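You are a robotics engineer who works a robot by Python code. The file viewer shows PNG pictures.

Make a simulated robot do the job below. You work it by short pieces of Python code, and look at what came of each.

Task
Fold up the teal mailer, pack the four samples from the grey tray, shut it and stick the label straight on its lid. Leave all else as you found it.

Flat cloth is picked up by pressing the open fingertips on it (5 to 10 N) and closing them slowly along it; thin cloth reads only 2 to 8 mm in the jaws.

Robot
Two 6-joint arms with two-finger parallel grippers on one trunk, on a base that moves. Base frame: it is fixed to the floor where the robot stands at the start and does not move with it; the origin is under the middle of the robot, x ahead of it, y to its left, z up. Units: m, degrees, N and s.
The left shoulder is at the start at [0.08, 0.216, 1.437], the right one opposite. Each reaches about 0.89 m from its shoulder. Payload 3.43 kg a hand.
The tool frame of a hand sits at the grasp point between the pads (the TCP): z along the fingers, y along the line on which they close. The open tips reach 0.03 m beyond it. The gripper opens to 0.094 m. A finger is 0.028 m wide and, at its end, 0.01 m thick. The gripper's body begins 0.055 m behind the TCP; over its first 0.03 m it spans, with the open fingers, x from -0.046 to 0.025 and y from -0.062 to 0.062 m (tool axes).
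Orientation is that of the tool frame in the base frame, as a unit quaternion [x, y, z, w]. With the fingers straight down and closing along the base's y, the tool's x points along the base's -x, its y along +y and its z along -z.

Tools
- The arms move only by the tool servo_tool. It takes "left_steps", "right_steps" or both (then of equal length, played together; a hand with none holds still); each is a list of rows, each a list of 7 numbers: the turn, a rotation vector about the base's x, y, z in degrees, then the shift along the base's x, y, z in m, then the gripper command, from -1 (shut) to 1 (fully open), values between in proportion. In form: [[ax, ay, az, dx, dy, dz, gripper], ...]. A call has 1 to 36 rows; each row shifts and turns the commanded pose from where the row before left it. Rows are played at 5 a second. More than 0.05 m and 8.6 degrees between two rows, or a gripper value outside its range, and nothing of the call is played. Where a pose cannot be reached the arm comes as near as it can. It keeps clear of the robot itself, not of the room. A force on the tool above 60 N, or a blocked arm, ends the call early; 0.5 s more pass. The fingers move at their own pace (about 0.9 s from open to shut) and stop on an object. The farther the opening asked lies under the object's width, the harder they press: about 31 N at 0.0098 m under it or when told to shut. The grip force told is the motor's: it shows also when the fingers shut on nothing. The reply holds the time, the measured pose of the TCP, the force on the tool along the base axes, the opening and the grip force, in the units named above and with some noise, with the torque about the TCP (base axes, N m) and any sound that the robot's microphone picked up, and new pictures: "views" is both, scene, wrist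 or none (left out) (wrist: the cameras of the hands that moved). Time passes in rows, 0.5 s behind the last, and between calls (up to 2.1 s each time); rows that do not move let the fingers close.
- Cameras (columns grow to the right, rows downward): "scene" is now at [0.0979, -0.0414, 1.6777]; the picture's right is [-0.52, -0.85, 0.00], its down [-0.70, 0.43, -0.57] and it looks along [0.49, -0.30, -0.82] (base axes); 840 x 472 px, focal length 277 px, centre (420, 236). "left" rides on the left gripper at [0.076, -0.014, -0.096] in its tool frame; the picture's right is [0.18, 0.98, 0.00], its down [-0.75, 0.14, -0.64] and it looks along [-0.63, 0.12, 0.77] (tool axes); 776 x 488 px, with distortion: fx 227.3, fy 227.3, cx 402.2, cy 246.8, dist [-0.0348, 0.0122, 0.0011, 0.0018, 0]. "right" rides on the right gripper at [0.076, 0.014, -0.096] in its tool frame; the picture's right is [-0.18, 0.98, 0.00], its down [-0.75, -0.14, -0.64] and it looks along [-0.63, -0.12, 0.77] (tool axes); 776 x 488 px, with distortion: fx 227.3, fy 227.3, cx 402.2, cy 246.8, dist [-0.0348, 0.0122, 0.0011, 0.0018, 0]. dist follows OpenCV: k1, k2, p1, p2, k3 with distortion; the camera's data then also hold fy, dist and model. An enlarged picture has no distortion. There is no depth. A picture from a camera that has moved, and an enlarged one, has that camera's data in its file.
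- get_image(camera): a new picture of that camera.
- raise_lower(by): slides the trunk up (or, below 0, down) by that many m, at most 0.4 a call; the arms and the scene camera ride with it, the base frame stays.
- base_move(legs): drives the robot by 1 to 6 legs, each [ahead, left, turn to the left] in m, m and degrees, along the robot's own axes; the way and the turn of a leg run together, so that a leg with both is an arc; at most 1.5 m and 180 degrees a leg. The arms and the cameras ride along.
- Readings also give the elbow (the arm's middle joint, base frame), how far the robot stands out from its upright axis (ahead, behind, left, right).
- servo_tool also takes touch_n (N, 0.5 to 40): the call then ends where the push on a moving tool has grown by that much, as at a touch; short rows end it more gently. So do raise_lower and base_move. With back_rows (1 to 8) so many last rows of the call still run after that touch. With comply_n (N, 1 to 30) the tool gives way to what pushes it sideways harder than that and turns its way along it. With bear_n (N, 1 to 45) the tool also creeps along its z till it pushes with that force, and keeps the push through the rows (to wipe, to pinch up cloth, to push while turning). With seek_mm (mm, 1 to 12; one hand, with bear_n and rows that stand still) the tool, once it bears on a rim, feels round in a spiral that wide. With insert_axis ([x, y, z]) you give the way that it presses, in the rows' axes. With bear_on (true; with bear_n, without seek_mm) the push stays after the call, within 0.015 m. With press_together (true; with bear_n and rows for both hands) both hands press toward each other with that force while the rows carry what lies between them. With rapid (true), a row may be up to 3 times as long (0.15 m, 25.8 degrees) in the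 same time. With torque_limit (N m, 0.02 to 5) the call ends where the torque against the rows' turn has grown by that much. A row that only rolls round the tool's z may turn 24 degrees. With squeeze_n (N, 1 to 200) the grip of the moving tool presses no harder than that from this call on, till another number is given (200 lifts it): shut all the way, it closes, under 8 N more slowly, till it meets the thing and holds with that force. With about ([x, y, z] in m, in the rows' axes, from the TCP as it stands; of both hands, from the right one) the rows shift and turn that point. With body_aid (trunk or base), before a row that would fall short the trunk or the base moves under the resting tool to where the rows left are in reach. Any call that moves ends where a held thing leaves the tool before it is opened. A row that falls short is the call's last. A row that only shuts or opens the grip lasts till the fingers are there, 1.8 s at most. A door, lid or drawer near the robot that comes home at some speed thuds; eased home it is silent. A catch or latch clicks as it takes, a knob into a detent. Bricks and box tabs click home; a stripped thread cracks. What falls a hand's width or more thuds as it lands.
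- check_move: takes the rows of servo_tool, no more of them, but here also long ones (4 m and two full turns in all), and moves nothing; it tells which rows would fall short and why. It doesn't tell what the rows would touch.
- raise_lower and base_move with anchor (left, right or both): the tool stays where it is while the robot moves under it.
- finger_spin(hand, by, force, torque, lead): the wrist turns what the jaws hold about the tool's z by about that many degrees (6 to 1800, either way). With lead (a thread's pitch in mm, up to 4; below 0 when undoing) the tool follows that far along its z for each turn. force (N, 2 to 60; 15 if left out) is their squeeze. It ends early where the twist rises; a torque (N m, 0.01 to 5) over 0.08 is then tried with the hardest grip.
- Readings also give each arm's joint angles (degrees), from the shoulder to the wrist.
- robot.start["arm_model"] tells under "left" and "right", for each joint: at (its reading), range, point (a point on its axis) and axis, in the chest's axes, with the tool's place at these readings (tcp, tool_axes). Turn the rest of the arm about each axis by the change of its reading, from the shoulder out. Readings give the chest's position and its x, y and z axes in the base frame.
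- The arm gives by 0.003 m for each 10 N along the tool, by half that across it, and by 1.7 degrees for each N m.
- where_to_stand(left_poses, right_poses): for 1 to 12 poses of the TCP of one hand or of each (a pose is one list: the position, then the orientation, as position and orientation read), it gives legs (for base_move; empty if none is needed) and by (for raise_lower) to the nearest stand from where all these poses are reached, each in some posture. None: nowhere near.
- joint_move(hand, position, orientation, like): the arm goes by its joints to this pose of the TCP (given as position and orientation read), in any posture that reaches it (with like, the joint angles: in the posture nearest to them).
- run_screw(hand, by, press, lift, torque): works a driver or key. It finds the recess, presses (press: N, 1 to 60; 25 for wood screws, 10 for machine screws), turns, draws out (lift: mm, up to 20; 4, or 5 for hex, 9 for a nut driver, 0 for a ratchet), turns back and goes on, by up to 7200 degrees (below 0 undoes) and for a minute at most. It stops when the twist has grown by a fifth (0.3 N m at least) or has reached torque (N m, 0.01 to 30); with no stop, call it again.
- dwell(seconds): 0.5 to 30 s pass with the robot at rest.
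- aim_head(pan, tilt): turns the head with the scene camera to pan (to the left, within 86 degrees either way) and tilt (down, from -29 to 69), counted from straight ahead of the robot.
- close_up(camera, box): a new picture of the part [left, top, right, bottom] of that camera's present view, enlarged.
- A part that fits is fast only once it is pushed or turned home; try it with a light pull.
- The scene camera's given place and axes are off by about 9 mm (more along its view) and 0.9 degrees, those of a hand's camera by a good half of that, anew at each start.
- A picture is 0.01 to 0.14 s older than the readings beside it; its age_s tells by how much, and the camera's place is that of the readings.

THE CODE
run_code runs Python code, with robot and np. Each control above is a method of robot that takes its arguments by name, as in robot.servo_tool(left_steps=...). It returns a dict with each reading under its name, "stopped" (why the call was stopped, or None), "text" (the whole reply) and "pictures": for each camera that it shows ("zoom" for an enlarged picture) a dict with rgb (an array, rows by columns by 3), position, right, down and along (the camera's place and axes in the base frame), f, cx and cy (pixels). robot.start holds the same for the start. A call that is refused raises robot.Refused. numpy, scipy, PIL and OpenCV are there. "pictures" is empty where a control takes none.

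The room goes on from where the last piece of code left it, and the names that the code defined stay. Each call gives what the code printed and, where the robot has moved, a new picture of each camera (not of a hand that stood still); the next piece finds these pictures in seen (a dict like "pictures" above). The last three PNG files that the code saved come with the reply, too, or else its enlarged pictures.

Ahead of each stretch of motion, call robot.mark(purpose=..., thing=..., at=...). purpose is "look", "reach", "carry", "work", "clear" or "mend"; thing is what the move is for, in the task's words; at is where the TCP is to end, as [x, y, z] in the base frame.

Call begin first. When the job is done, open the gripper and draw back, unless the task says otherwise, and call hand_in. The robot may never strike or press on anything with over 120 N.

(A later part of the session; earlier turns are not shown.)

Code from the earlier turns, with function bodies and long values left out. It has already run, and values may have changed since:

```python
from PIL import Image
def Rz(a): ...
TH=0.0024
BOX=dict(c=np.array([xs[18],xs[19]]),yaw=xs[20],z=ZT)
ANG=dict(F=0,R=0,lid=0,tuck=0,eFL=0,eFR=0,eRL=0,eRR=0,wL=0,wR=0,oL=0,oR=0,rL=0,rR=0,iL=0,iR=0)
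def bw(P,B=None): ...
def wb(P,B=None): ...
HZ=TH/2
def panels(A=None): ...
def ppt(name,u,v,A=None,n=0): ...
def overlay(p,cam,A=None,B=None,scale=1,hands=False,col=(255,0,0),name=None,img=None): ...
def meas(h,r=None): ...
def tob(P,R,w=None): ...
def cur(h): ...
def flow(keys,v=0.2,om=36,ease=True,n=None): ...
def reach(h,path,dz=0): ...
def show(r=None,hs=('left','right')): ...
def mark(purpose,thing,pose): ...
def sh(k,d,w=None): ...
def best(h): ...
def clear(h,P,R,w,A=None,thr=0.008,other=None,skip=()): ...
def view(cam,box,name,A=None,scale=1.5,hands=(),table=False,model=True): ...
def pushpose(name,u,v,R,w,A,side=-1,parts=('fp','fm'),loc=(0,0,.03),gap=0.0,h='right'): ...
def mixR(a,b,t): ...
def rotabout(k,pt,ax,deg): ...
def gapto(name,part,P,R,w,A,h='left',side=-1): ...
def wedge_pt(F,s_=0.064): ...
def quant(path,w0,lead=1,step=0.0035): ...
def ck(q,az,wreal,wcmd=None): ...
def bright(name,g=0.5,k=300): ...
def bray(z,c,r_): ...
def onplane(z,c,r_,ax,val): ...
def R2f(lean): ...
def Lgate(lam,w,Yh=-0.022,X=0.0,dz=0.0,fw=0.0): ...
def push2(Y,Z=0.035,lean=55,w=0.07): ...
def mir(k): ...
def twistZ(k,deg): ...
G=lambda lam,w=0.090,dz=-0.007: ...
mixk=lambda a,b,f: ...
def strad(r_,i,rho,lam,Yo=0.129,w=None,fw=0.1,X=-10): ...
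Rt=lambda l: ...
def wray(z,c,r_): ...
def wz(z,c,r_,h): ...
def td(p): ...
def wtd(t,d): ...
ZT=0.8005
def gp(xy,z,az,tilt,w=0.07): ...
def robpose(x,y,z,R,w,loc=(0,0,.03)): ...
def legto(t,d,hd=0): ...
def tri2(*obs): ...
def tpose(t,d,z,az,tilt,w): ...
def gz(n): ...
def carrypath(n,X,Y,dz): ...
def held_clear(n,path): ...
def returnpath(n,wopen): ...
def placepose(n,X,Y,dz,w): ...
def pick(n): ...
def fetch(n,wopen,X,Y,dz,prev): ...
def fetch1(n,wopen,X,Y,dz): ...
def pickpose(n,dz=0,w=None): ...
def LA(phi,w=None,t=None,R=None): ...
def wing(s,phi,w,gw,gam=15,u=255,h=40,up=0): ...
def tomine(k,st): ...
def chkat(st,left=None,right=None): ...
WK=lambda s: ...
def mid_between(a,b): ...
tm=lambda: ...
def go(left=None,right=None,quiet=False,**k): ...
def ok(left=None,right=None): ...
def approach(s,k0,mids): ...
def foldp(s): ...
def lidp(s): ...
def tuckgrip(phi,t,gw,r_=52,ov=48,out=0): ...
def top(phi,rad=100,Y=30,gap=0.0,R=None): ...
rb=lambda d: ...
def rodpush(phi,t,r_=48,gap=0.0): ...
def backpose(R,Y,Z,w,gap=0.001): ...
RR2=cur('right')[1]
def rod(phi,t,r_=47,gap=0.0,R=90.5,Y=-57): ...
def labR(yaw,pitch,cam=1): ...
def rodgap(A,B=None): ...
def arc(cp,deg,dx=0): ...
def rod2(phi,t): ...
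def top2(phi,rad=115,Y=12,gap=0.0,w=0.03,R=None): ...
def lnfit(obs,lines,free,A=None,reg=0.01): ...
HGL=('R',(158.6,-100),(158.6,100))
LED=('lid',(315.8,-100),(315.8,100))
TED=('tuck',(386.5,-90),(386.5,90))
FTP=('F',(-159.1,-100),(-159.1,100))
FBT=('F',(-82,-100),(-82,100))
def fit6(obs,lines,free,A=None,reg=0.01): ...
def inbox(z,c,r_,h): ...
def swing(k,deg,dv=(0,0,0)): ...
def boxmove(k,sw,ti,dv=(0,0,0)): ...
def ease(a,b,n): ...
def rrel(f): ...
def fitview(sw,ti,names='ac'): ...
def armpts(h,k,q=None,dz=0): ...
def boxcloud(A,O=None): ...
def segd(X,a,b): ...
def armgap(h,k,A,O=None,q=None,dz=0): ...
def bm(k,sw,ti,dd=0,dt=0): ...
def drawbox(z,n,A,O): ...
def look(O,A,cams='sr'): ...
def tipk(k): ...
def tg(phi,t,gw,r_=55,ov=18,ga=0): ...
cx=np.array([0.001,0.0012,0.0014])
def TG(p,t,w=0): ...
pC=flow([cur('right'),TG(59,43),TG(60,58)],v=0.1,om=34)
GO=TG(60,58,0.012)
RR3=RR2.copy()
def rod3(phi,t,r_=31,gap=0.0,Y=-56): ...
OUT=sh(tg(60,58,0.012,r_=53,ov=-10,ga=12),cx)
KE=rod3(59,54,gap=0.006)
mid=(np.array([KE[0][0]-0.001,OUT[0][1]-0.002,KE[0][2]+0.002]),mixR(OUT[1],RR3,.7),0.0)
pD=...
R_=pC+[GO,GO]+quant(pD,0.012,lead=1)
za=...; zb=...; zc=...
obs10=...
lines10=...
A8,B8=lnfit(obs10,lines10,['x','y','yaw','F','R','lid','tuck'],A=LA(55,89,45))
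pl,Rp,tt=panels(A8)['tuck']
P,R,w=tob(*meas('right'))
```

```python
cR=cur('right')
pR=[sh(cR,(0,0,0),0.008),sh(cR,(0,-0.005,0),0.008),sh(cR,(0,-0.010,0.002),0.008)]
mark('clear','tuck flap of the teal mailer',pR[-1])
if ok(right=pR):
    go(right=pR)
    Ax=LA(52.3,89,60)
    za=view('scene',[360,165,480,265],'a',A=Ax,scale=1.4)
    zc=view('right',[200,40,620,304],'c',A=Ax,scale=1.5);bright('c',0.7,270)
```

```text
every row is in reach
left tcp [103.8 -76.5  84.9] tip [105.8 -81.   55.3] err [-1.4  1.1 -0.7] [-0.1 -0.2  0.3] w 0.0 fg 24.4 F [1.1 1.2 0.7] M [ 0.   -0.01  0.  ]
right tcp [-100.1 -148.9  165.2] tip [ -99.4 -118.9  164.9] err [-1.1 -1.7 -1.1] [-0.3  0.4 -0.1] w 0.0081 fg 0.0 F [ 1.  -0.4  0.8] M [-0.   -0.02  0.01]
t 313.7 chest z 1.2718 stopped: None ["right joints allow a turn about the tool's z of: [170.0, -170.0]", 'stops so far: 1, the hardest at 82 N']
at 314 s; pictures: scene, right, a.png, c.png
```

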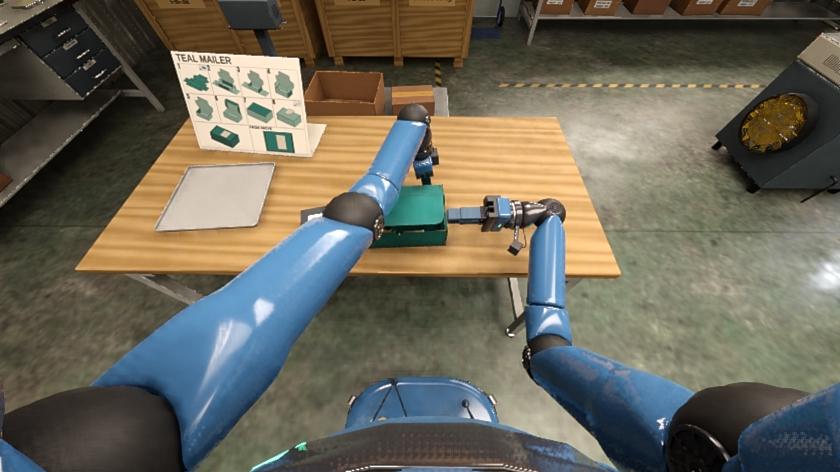

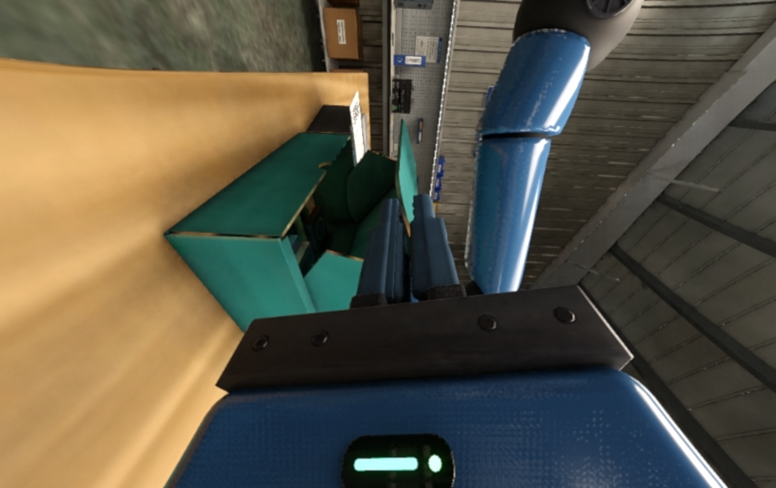

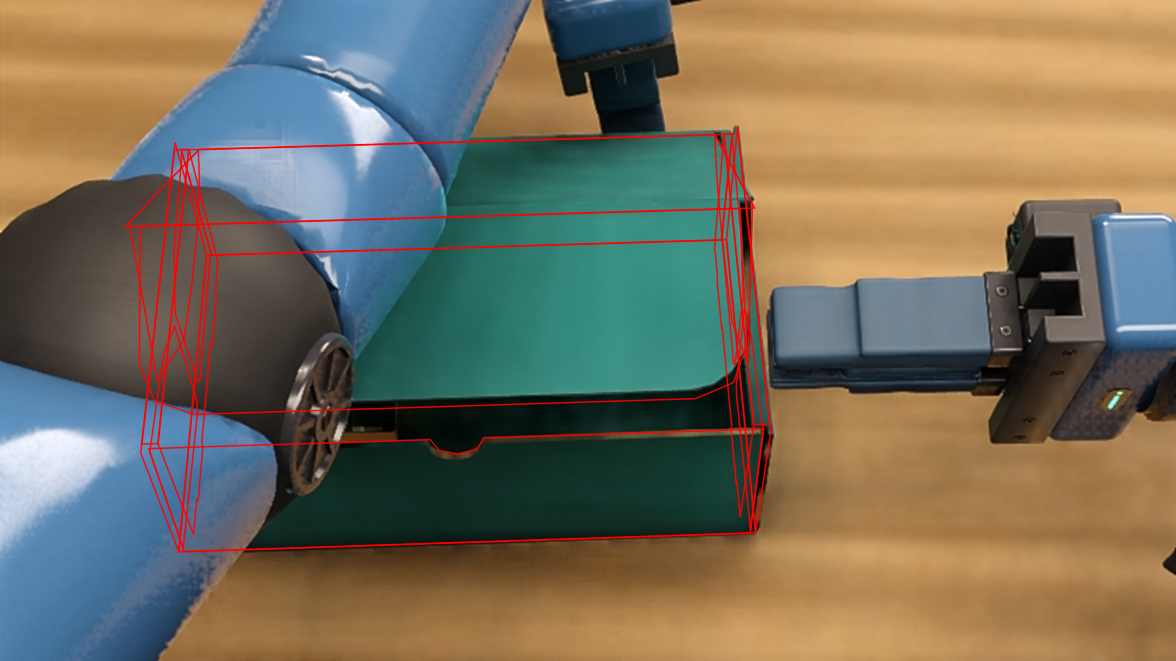

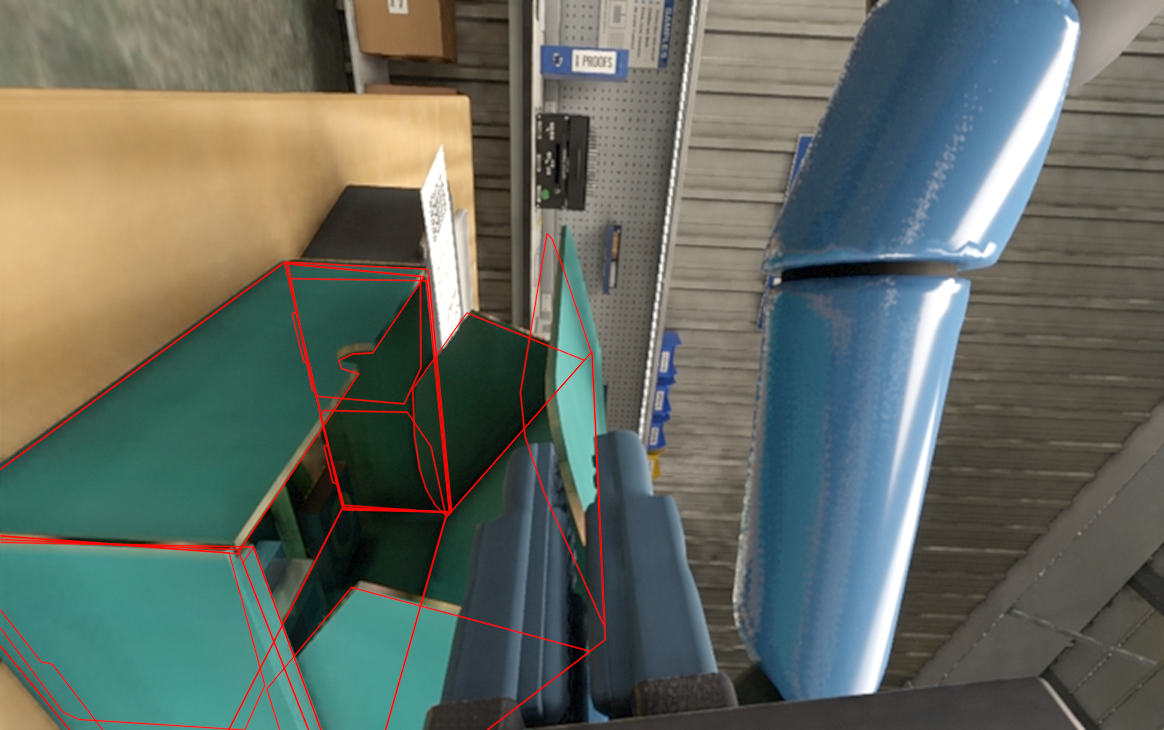

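```python
obs11=[(za,738,127,'oR',82,-204.3),(za,753,199,'lid',315.8,-114.9),(za,772,434,'oR',-82,-204.3),(za,758,531,'oR',-82,-125.2),(za,454,454,'F',-148.3,0),
(zc,236,547,'oR',-82,-204.3),(zc,358,585,'wR',286,-183),(zc,470,311,'wL',286,183),(zc,565,228,'tuck',386.5,92),(zc,424,270,'oL',-82,204.3),(zc,283,262,'oL',-82,125.2)]
lines11=[(za,600,394)+TED,(za,380,401)+TED,(za,280,550)+FBT,(za,630,537)+FBT,(za,630,433)+FTP,(za,530,202)+LED,(zc,550,370)+TED]
A9,B9=lnfit(obs11,lines11,['x','y','yaw','F','R','lid','tuck'],A=LA(51.5,89,55))
BOX.update(B9);ANG.update(A9);RW=ANG['R'];PH=ANG['R']+ANG['lid']-90;T0=ANG['tuck'];print(PH,T0)
cL,cR=cur('left'),cur('right')
KB3=backpose(cL[1],tipk(cL)[1]+0.008,0.056,0.0,gap=0.0015);print(tipk(KB3),clear('left',*KB3,A=ANG,thr=0.02))
KE=rod3(PH,T0,gap=0.004)
pD=flow([cR,(np.array([KE[0][0]-0.003,cR[0][1]-0.001,KE[0][2]+0.002]),mixR(cR[1],RR3,.4),0.0),(KE[0]+[-0.002,-0.03,0.003],RR3,0.0),KE],v=0.11)
for k in pD: print((tipk(k)*1e3).round(),round(k[2],3),clear('right',*k,A=ANG,thr=0.008))
seq=[(PH,T0),(54.5,67),(57,79),(58.8,90),(59.5,98)]
for p,t in seq: k=rod3(p,t);print(p,t,(tipk(k)*1e3).round(1),clear('right',*k,A=LA(p,89,t),thr=0.008))
```

```text
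{'x': -0.2, 'y': -0.0, 'yaw': 0.0, 'F': 92.6, 'R': 92.4, 'lid': 48.7, 'tuck': 56.4} res [0.4 1.2 0.7 1.3 1.9 0.5 0.7 0.7 1.2 2.2 0.7] [ 0.8  0.8  0.6  0.   0.  -2.3  0.6]
51.14451696197287 56.423521465239205
[ 0.1016 -0.074   0.056 ] {'fp-R': 19.0, 'fp-lid': 19.4, 'fm-R': 4.0, 'fm-lid': 4.6, 'body-lid': 12.6}
[ -96. -118.  179.] 0.003 {}
[ -93. -111.  186.] 0.0 {}
[-92. -84. 186.] 0.0 {'fm-tuck': 7.9}
[-90. -62. 185.] 0.0 {'fm-tuck': 6.0}
[-90. -52. 183.] 0.0 {'fm-tuck': 4.3}
51.14451696197287 56.423521465239205 [-88.4 -51.8 179.4] {'fm-tuck': 0.3}
54.5 67 [-91.  -51.8 164.2] {'fm-tuck': -0.2}
57 79 [-89.7 -51.8 151.4] {'fm-tuck': -0.7}
58.8 90 [-86.3 -51.8 142.4] {'fp-tuck': 6.4, 'fm-tuck': -1.2}
59.5 98 [-82.8 -51.8 138.4] {'fp-tuck': 4.3, 'fm-tuck': -1.2}
at 314 s; pictures: none, as the robot has not moved
```

```python
KB3=sh(KB3,(-0.0015,0,0))
pL=flow([cL,KB3],n=4)
pR=quant(pD,0.008,lead=1)+flow([KE]+[rod3(p,t) for p,t in seq],v=0.04)
print(len(pR))
mark('work','tuck flap of the teal mailer',pR[-1])
if ok(left=pL,right=pR):
    go(left=pL,right=pR)
    Ax=LA(59.5,89,98)
    za=view('scene',[360,165,480,265],'a',A=Ax,scale=1.4)
    zc=view('right',[270,110,480,324],'c',A=Ax,scale=1.5);bright('c',0.7,270)
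```

```text
12
every row is in reach
left tcp [ 95.9 -69.2  85.9] tip [ 98.  -73.8  56.3] err [-2.3  0.2  0.3] [-0.1 -0.2  0.3] w 0.0 fg 24.8 F [ 0.6 -0.2  0.8] M [ 0.03 -0.02  0.01]
right tcp [-87.8 -83.  138. ] tip [-84.  -53.3 137.7] err [-1.  -1.5 -0.5] [-0.4  0.1  0.3] w 0.0 fg 23.9 F [-2.4 -0.3  1.9] M [-0.03 -0.06 -0.01]
t 316.5 chest z 1.2718 stopped: None ["left joints allow a turn about the tool's z of: [100.0, -230.0]", "right joints allow a turn about the tool's z of: [170.0, -170.0]", 'stops so far: 1, the hardest at 82 N']
at 317 s; pictures: scene, right, left, a.png, c.png
```

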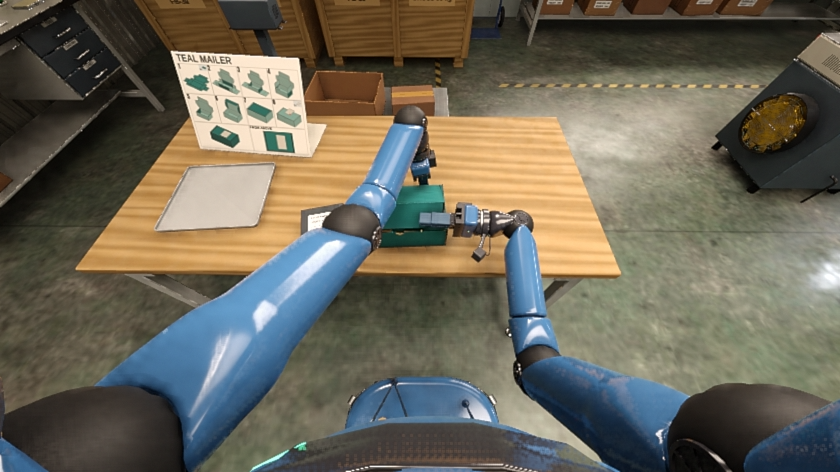

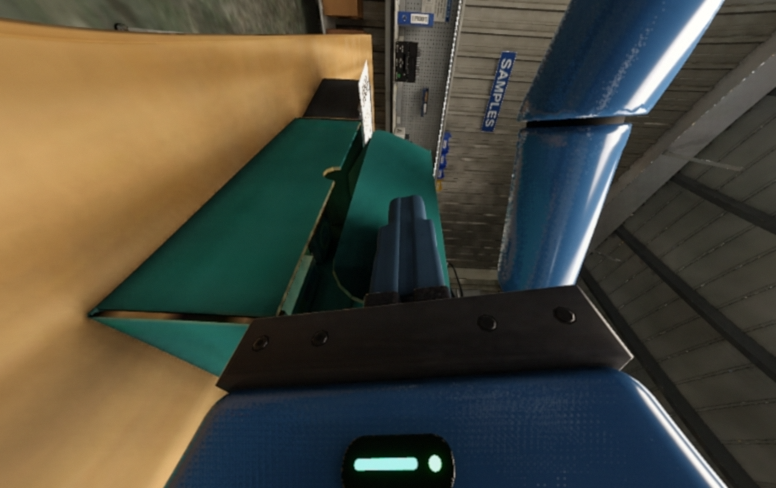

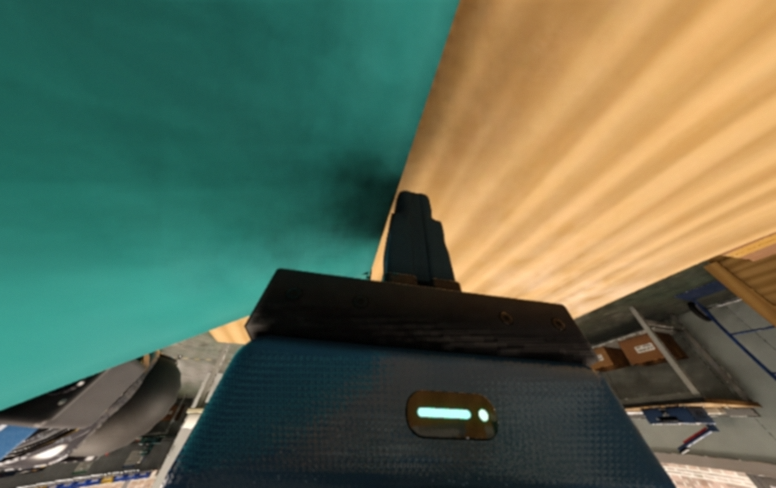

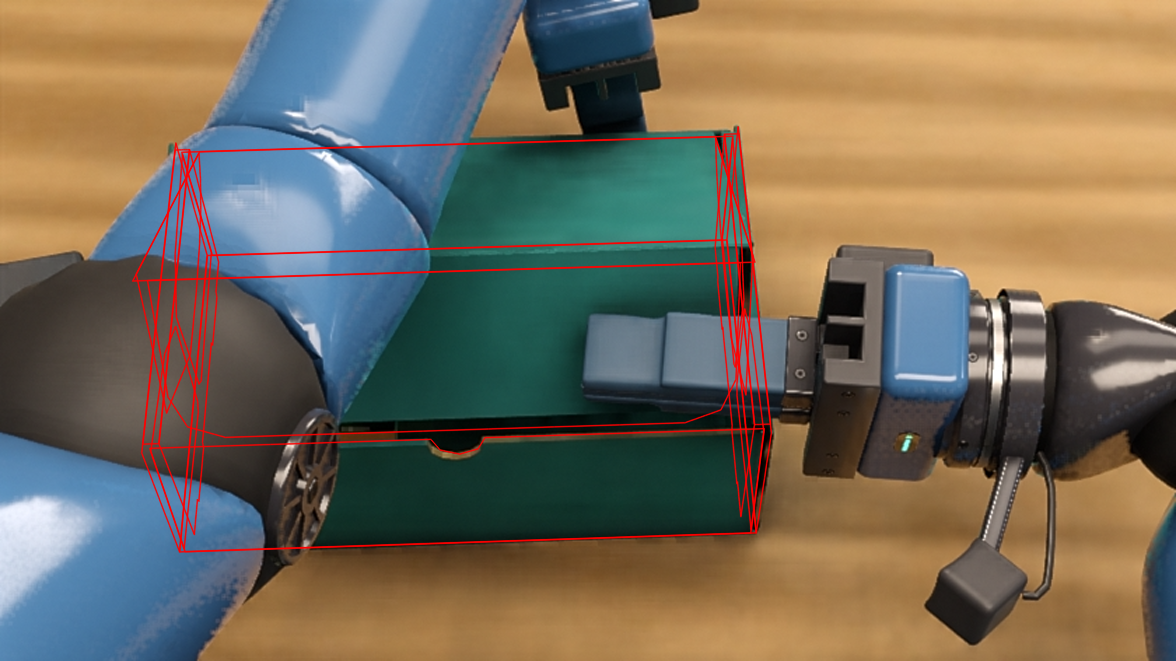

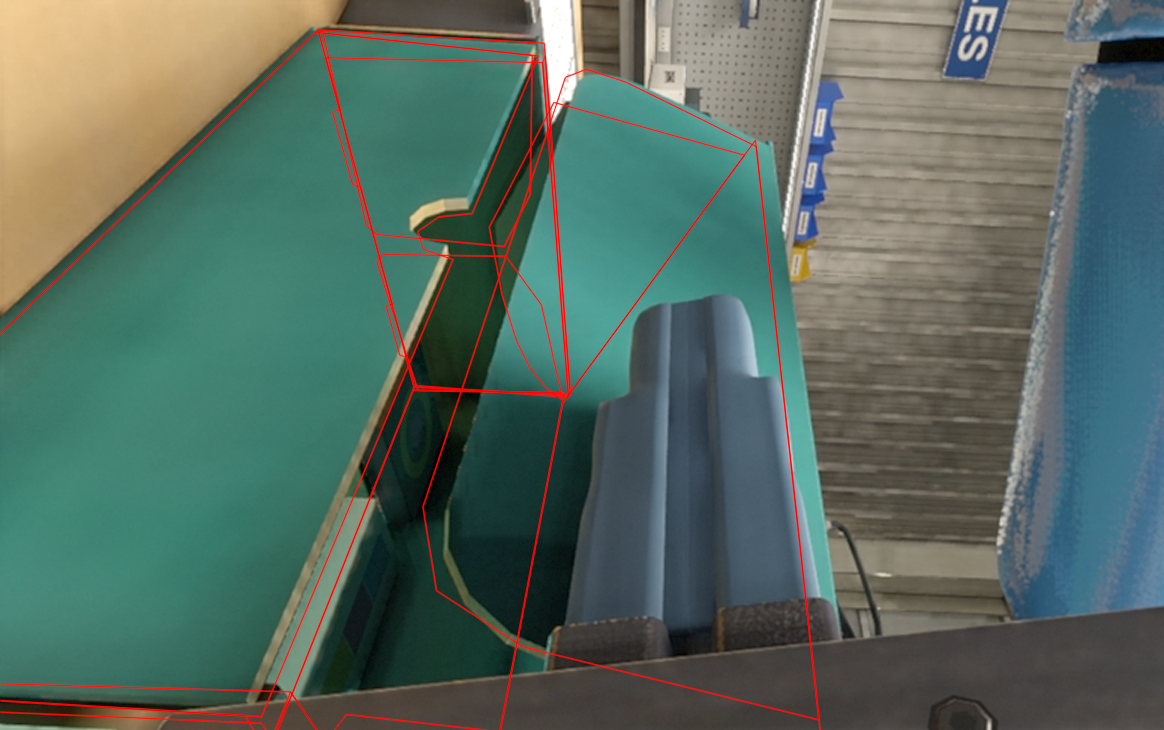

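```python
obs12=[(za,738,127,'oR',82,-204.3),(za,753,245,'lid',315.8,-114.9),(za,772,434,'oR',-82,-204.3),(za,758,531,'oR',-82,-125.2),(za,454,454,'F',-148.3,0),(za,171,146,'oL',82,204.3),
(zc,770,143,'lid',315.8,114.9),(zc,316,28,'oL',-82,125.2),(zc,256,698,'F',-159.1,-122.8)]
lines12=[(za,560,416)+TED,(za,380,421)+TED,(za,630,537)+FBT,(za,630,433)+FTP,(za,530,252)+LED,(zc,500,335)+TED,(zc,450,490)+TED,(zc,560,115)+TED,(zc,400,350)+FTP,(zc,826,520)+LED]
A9,B9=lnfit(obs12,lines12,['x','y','yaw','F','R','lid','tuck'],A=LA(57.5,89,97))
BOX.update(B9);ANG.update(A9);RW=ANG['R'];PH=ANG['R']+ANG['lid']-90;T0=ANG['tuck'];g=rodgap(ANG);print(PH,T0,g,ppt('F',-159.1,50))
c0=cur('right');rr_=float(g['r']);base_=ppt('tuck',315.8+rr_,-54,ANG,n=-TH/2)
def rod2(phi,t): return sh(c0,ppt('tuck',315.8+rr_,-54,LA(phi,89,t),n=-TH/2)-base_)
for p,t in ((58.5,104),(60,110),(63,109.5),(67,106.5),(70,104),(72,102.5)): print(p,t,(ppt('tuck',386.5,0,LA(p,89,t))*1e3).round(1),clear('right',*rod2(p,t),A=LA(p,89,t),thr=0.006))
```

```text
{'x': -0.4, 'y': 0.9, 'yaw': 0.2, 'F': 91.8, 'R': 92.8, 'lid': 54.7, 'tuck': 100.5} res [1.2 1.7 0.9 1.5 2.  1.1 1.2 0.9 1.5] [ 0.4 -0.1 -0.1 -1.  -1.8  1.1  1.7  2.7  1.8 -2. ]
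57.54536361209955 100.53496315110264 {'gap': np.float64(-0.3), 'r': np.float64(33.5), 'Y': np.float64(-55.8), 'loc': array([-14., -10.,  30.]), 'tip': array([-80.8,   0. ,  96.5])} [-0.0796  0.05    0.0783]
58.5 104 [-77.1   0.   92.4] {'fp-tuck': 3.8, 'fm-tuck': -1.2}
60 110 [-70.2   0.   86.7] {'fp-tuck': 2.6, 'fm-tuck': -1.1}
63 109.5 [-71.1   0.   79. ] {'fp-tuck': 2.1, 'fm-tuck': -1.0}
67 106.5 [-74.5   0.   68.9] {'fp-tuck': 2.0, 'fm-tuck': -1.0}
70 104 [-76.9   0.   61.2] {'fp-tuck': 1.9, 'fm-tuck': -1.0}
72 102.5 [-78.1   0.   55.9] {'fp-tuck': 1.8, 'fm-tuck': -1.0}
at 317 s; pictures: none, as the robot has not moved
```

```python
pR=flow([c0,rod2(58.3,106),rod2(60,111),rod2(62,111),rod2(64.5,109.5)],v=0.025)
mark('work','tuck flap of the teal mailer',pR[-1])
if ok(right=pR):
    go(right=pR)
    Ax=LA(64.5,89,109.5)
    za=view('scene',[360,165,480,265],'a',A=Ax,scale=1.4)
    zc=view('right',[270,110,480,324],'c',A=Ax,scale=1.5);bright('c',0.7,270)
```

```text
every row is in reach
left tcp [ 96.3 -70.3  86. ] tip [ 98.3 -74.9  56.4] err [-2.3  0.3  0.4] [-0.1 -0.2  0.3] w 0.0 fg 23.7 F [-0.2  1.   0.6] M [ 0.01 -0.01 -0.01]
right tcp [-87.9 -82.9 118. ] tip [-84.  -53.2 117.7] err [-1.2 -1.  -1.3] [-0.4  0.2  0.3] w 0.0 fg 24.4 F [-1.  -0.7  1.7] M [ 0.03 -0.02  0.03]
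t 317.8 chest z 1.2718 stopped: None ["right joints allow a turn about the tool's z of: [170.0, -160.0]", 'stops so far: 1, the hardest at 82 N']
at 318 s; pictures: scene, right, a.png, c.png
```

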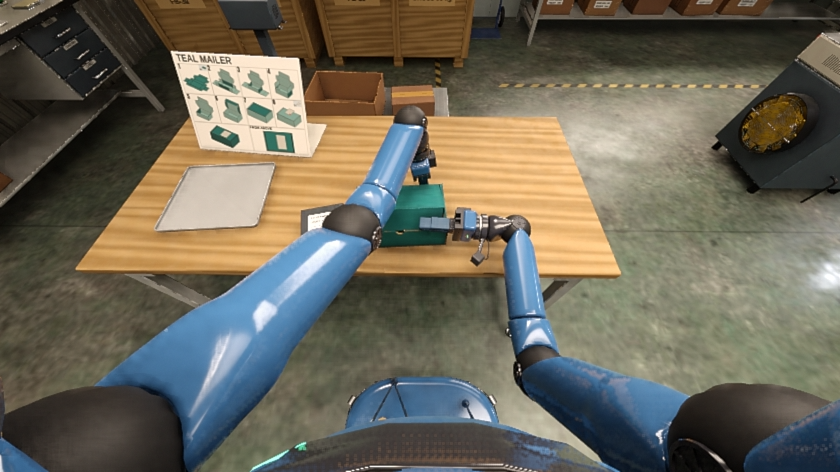

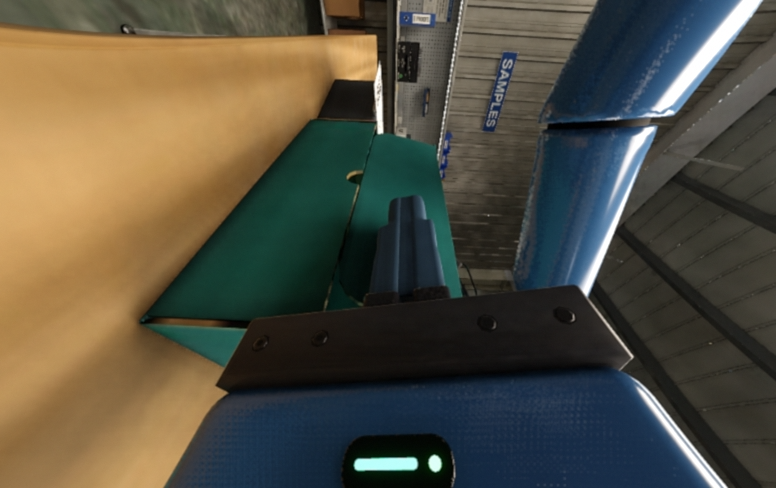

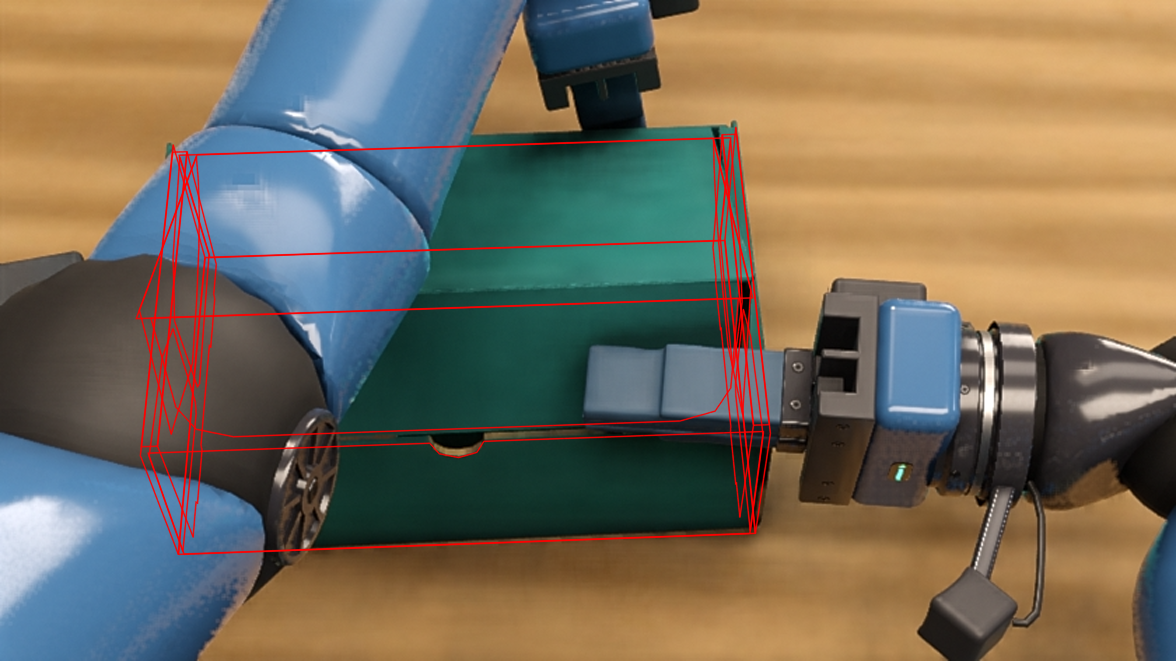

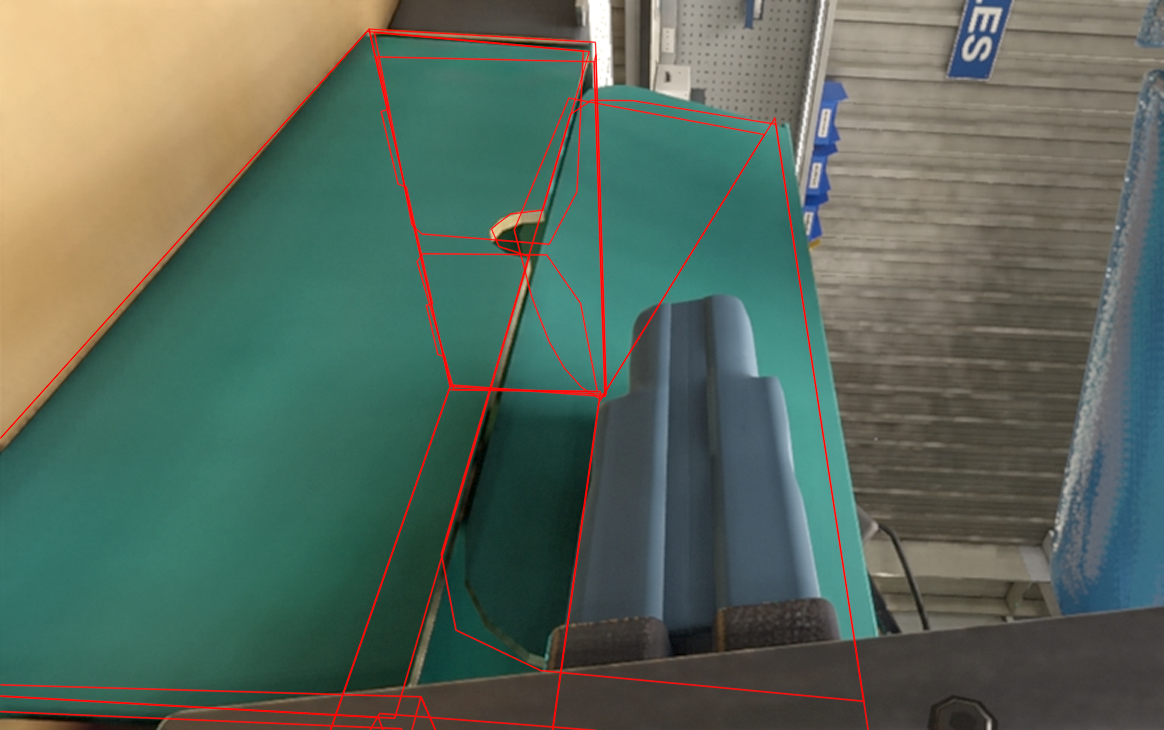

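```python
zd=view('scene',[385,215,455,250],'d',model=False,scale=1.5);bright('d',0.5,300)
ze=view('right',[310,215,400,320],'e',model=False,scale=1.5);bright('e',0.5,300)
zb=view('left',[300,130,520,300],'b',model=False,scale=1.5);bright('b',0.5,300)
obs13=[(za,735,121,'oR',82,-204.3),(za,752,279,'lid',315.8,-114.9),(za,758,526,'oR',-82,-125.2),(za,454,452,'F',-148.3,0),(za,169,145,'oL',82,204.3),
(zc,789,122,'lid',315.8,114.9),(zc,372,30,'oL',-82,125.2)]
lines13=[(za,630,533)+FBT,(za,540,432)+FTP,(za,530,288)+LED,(zc,540,262)+TED,(zc,470,510)+TED,(zc,580,115)+TED,(zc,505,335)+FTP,(zc,425,650)+FTP,(zc,858,520)+LED,(zc,5,447)+FBT,(za,600,130)+HGL]
A9,B9=lnfit(obs13,lines13,['x','y','yaw','F','R','lid','tuck'],A=LA(63,89,105))
print(rodgap(A9,B9),ppt('F',-159.1,50,A9))
```

```text
{'x': 1.6, 'y': 0.1, 'yaw': 0.7, 'F': 92.6, 'R': 92.5, 'lid': 60.4, 'tuck': 99.5} res [1.7 0.1 1.3 2.  0.2 2.  1.2] [ 0.1 -0.3 -0.2  0.6  1.3  0.3  1.2 -0.2 -1.8  0.5 -3. ]
{'gap': np.float64(-3.6), 'r': np.float64(38.8), 'Y': np.float64(-55.4), 'loc': array([-14., -10.,  30.]), 'tip': array([-82.5,   0. ,  82.1])} [-0.0785  0.05    0.0782]
at 318 s; pictures: d.png, e.png, b.png
```

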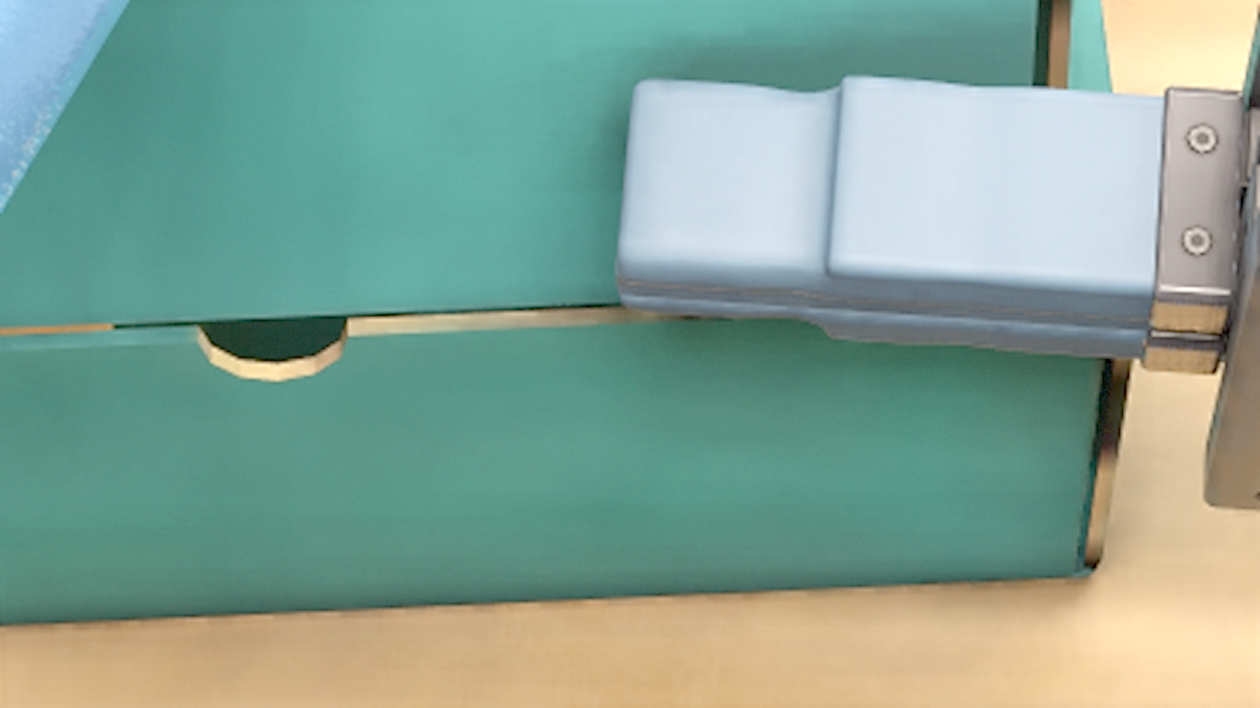

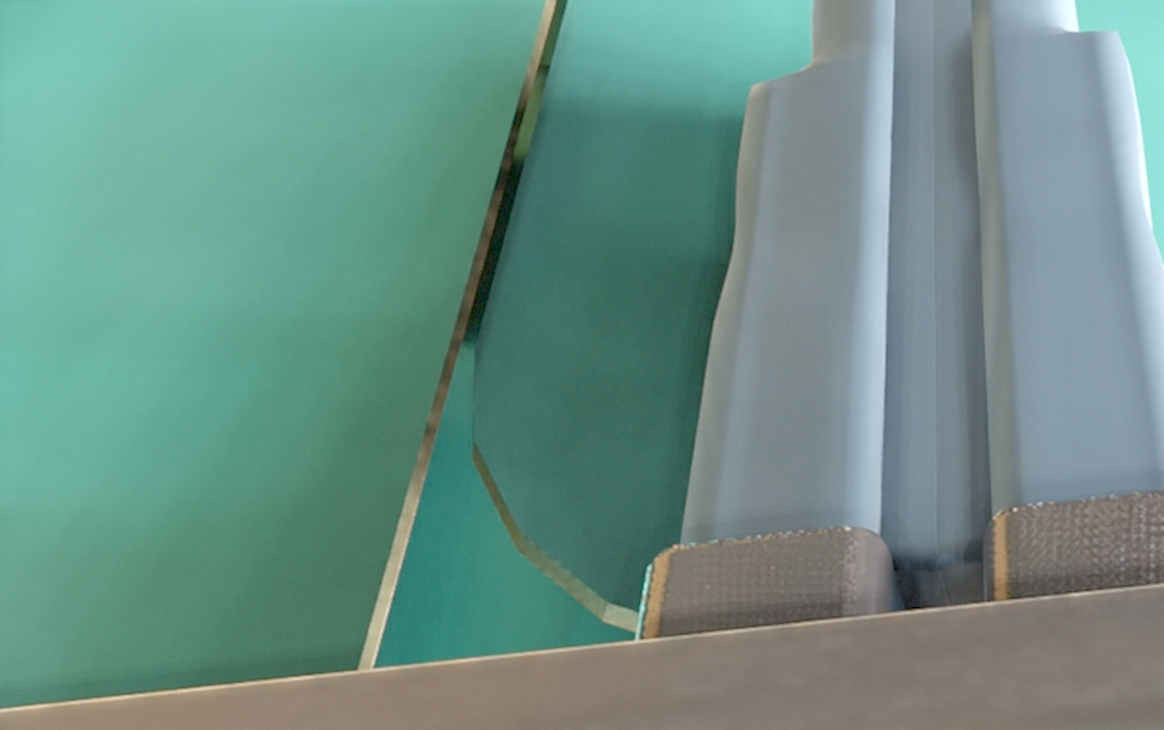

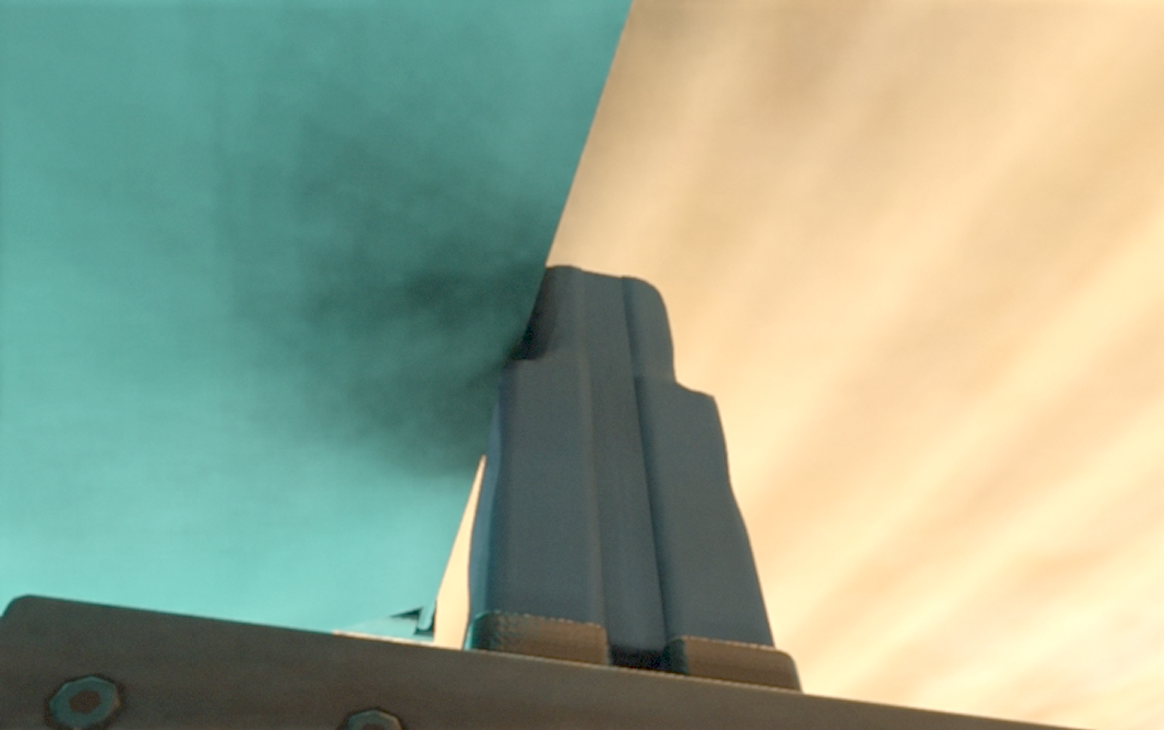

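```python
BOX.update(B9);ANG.update(A9);RW=92.0
c0=cur('right')
pR=[sh(c0,(0.0015,0,0.0008)),sh(c0,(0.0035,0,0.001)),sh(c0,(0.005,0,0.0))]
pR+=[pR[-1]]*2
mark('work','tuck flap of the teal mailer',pR[-1])
if ok(right=pR):
    go(right=pR)
    zd=view('scene',[385,215,455,250],'d',model=False,scale=1.5);bright('d',0.5,300)
    zc=view('right',[270,110,480,324],'c',A=LA(63,89,108),scale=1.5);bright('c',0.7,270)
```

```text
every row is in reach
left tcp [ 93.5 -71.7  86.6] tip [ 95.5 -76.3  57. ] err [-2.7  0.6  1. ] [-0.  -0.1  0.2] w 0.0 fg 24.3 F [1.6 0.6 1.5] M [ 0.03 -0.    0.01]
right tcp [-84.8 -82.5 118.9] tip [-80.5 -52.8 118.6] err [-0.5 -1.  -0.4] [-0.4  0.1  0.3] w 0.0 fg 24.4 F [-1.8 -1.9  1.1] M [ 0.06 -0.01  0.04]
t 319.0 chest z 1.2722 stopped: None ["right joints allow a turn about the tool's z of: [170.0, -160.0]", 'stops so far: 1, the hardest at 82 N']
at 319 s; pictures: scene, right, d.png, c.png
```

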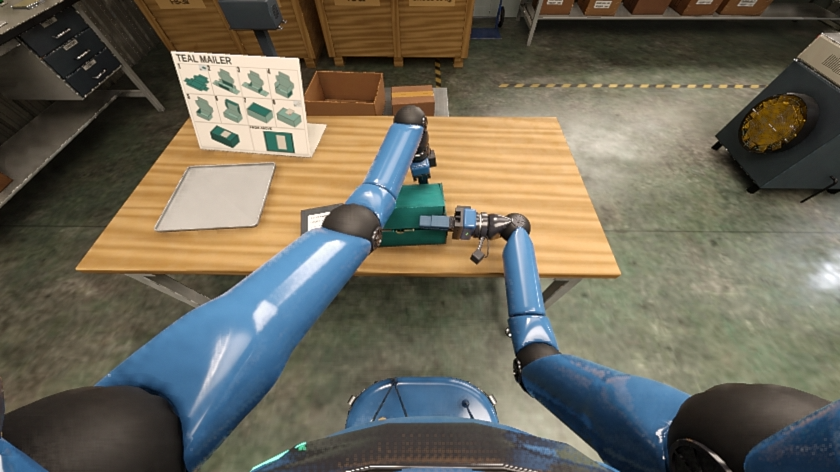

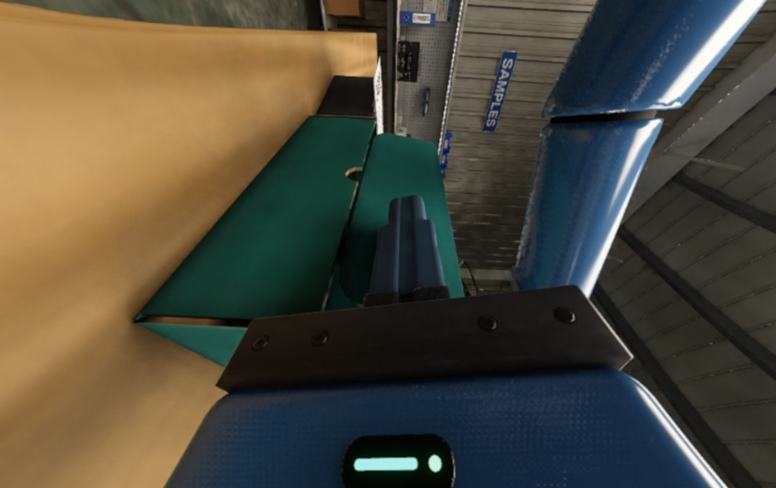

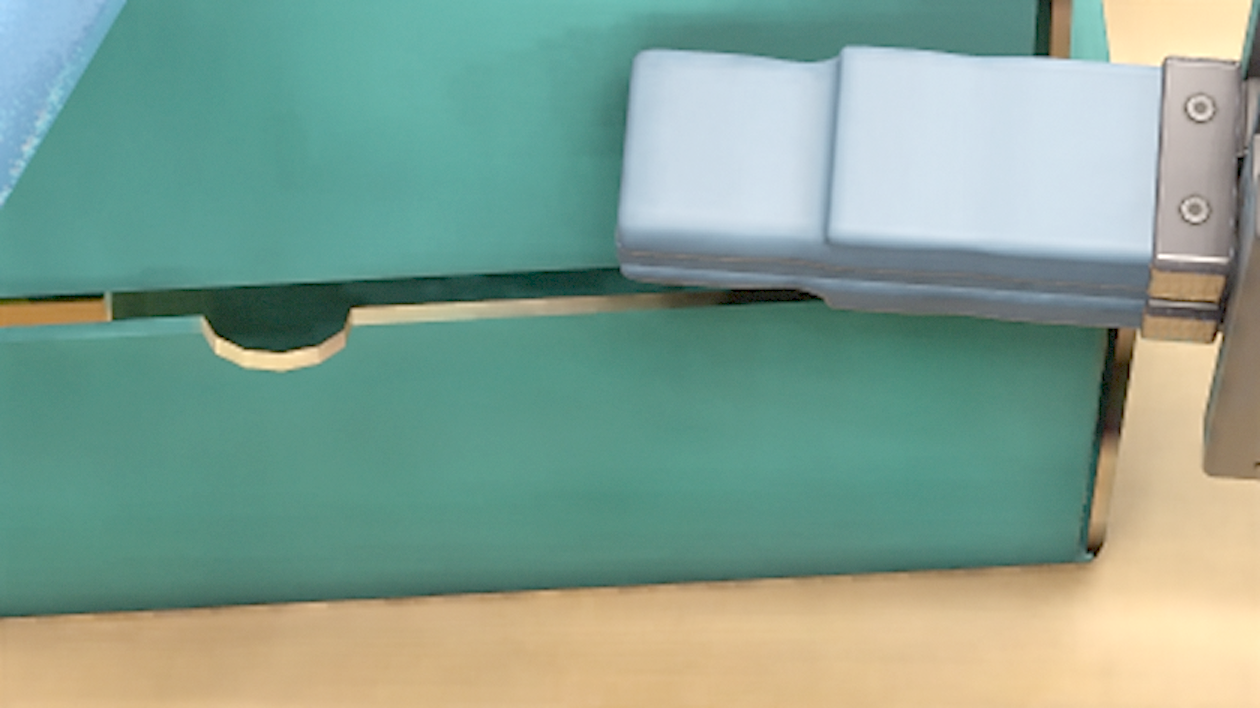

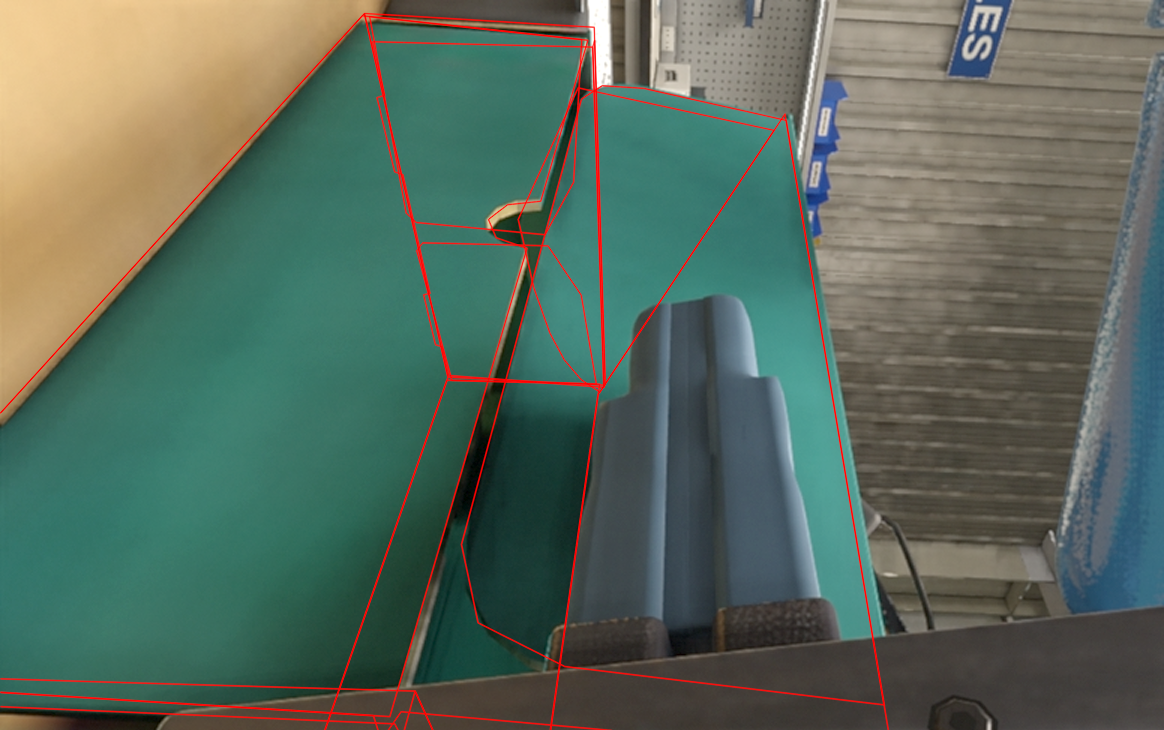

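```python
za=view('scene',[360,165,480,265],'a',model=False,scale=1.4)
BOX['c']=BOX['c']+0.0017*Rz(BOX['yaw'])[:2,0];BOX['yaw']+=0.5
RW=92.0;ANG.update(LA(63,89,107))
im=overlay(za,'scene',A=ANG,scale=1.4);Image.fromarray(im).save('a.png')
from scipy.optimize import brentq
cL=cur('left');Lm=(wb(best('left')),)+tob(*meas('left'))[1:];errL=Lm[0]-cL[0];print('err',errL,clear('left',Lm[0],Lm[1],0,A=ANG,thr=0.04))
HE=ppt('lid',158.6,0)+[0.001,0,0.001]
def lean(a,k=None): return rotabout(k or (Lm[0],cL[1],0.0),HE,(0,1,0),-a)
def leanfor(phi):
    return brentq(lambda a: gapto('lid','body',*lean(a),LA(phi,89,100)),5,70)
for phi in (63,67,71,80,91):
    a=leanfor(phi);k=lean(a);A=LA(phi,89,100)
    pts,q,e=armpts('left',k)
    print(phi,round(a,1),(tipk(k)*1e3).round(),clear('left',*k,A=A,thr=0.012,other=cur('right')),armgap('left',k,A)[:3],q.round(),round(e,4),'elbow',td(bw(pts[3])).round(2),pts[3][2].round(3),'wrist',pts[5].round(3))
```

```text
err [-0.0021  0.0003  0.0014] {'fp-R': 10.9, 'fp-lid': 11.4, 'fp-eRR': 33.7, 'fp-wR': 29.8, 'fp-oR': 35.1, 'fp-rR': 34.1, 'fp-iR': 31.6, 'fm-R': 0.9, 'fm-lid': -1.0, 'fm-eRR': 30.1, 'fm-wR': 25.3, 'fm-oR': 32.2, 'fm-rR': 30.3, 'fm-iR': 26.8, 'body-lid': 24.2, 'body-wR': 39.5}
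63 18.3 [100. -77.  63.] {'fp-R': 11.2, 'fp-lid': 11.4, 'fm-R': 1.1, 'fm-lid': -1.0, 'body-lid': 0.0} (98, 'fore-tuck', 214) [-20.  40.   0.  67.  -0. -84. -65.] 0.0 elbow [ 0.67 -0.12] 0.219 wrist [ 0.013 -0.041  0.278]
67 22.2 [101. -77.  64.] {'fp-R': 11.3, 'fp-lid': 11.4, 'fm-R': 1.1, 'fm-lid': -0.9, 'body-lid': -0.0} (104, 'fore-lid', 205) [-20.  38.   0.  71.  -2. -81. -65.] 0.0 elbow [ 0.67 -0.13] 0.207 wrist [-0.    -0.041  0.273]
71 26.2 [102. -77.  65.] {'fp-R': 11.4, 'fp-lid': 11.5, 'fm-R': 1.0, 'fm-lid': -1.0, 'body-lid': -0.0} (109, 'fore-lid', 196) [-21.  35.   0.  74.  -3. -79. -65.] 0.0 elbow [ 0.67 -0.14] 0.197 wrist [-0.014 -0.041  0.267]
80 35.1 [103. -77.  69.] {'fp-R': 11.5, 'fp-lid': 11.5, 'fm-R': 0.8, 'fm-lid': -1.1, 'body-lid': 0.0} (122, 'fore-tuck', 177) [-22.  30.   0.  80.  -8. -71. -64.] 0.0 elbow [ 0.67 -0.16] 0.177 wrist [-0.042 -0.041  0.25 ]
91 46.0 [105. -77.  73.] {'fp-R': 11.7, 'fp-lid': 11.5, 'fm-R': 0.6, 'fm-lid': -1.1, 'body-lid': -0.0, 'hands': 28} (134, 'fore-F', 156) [-23.  25.   0.  84. -13. -60. -62.] 0.0 elbow [ 0.68 -0.19] 0.159 wrist [-0.072 -0.041  0.224]
at 319 s; pictures: a.png
```

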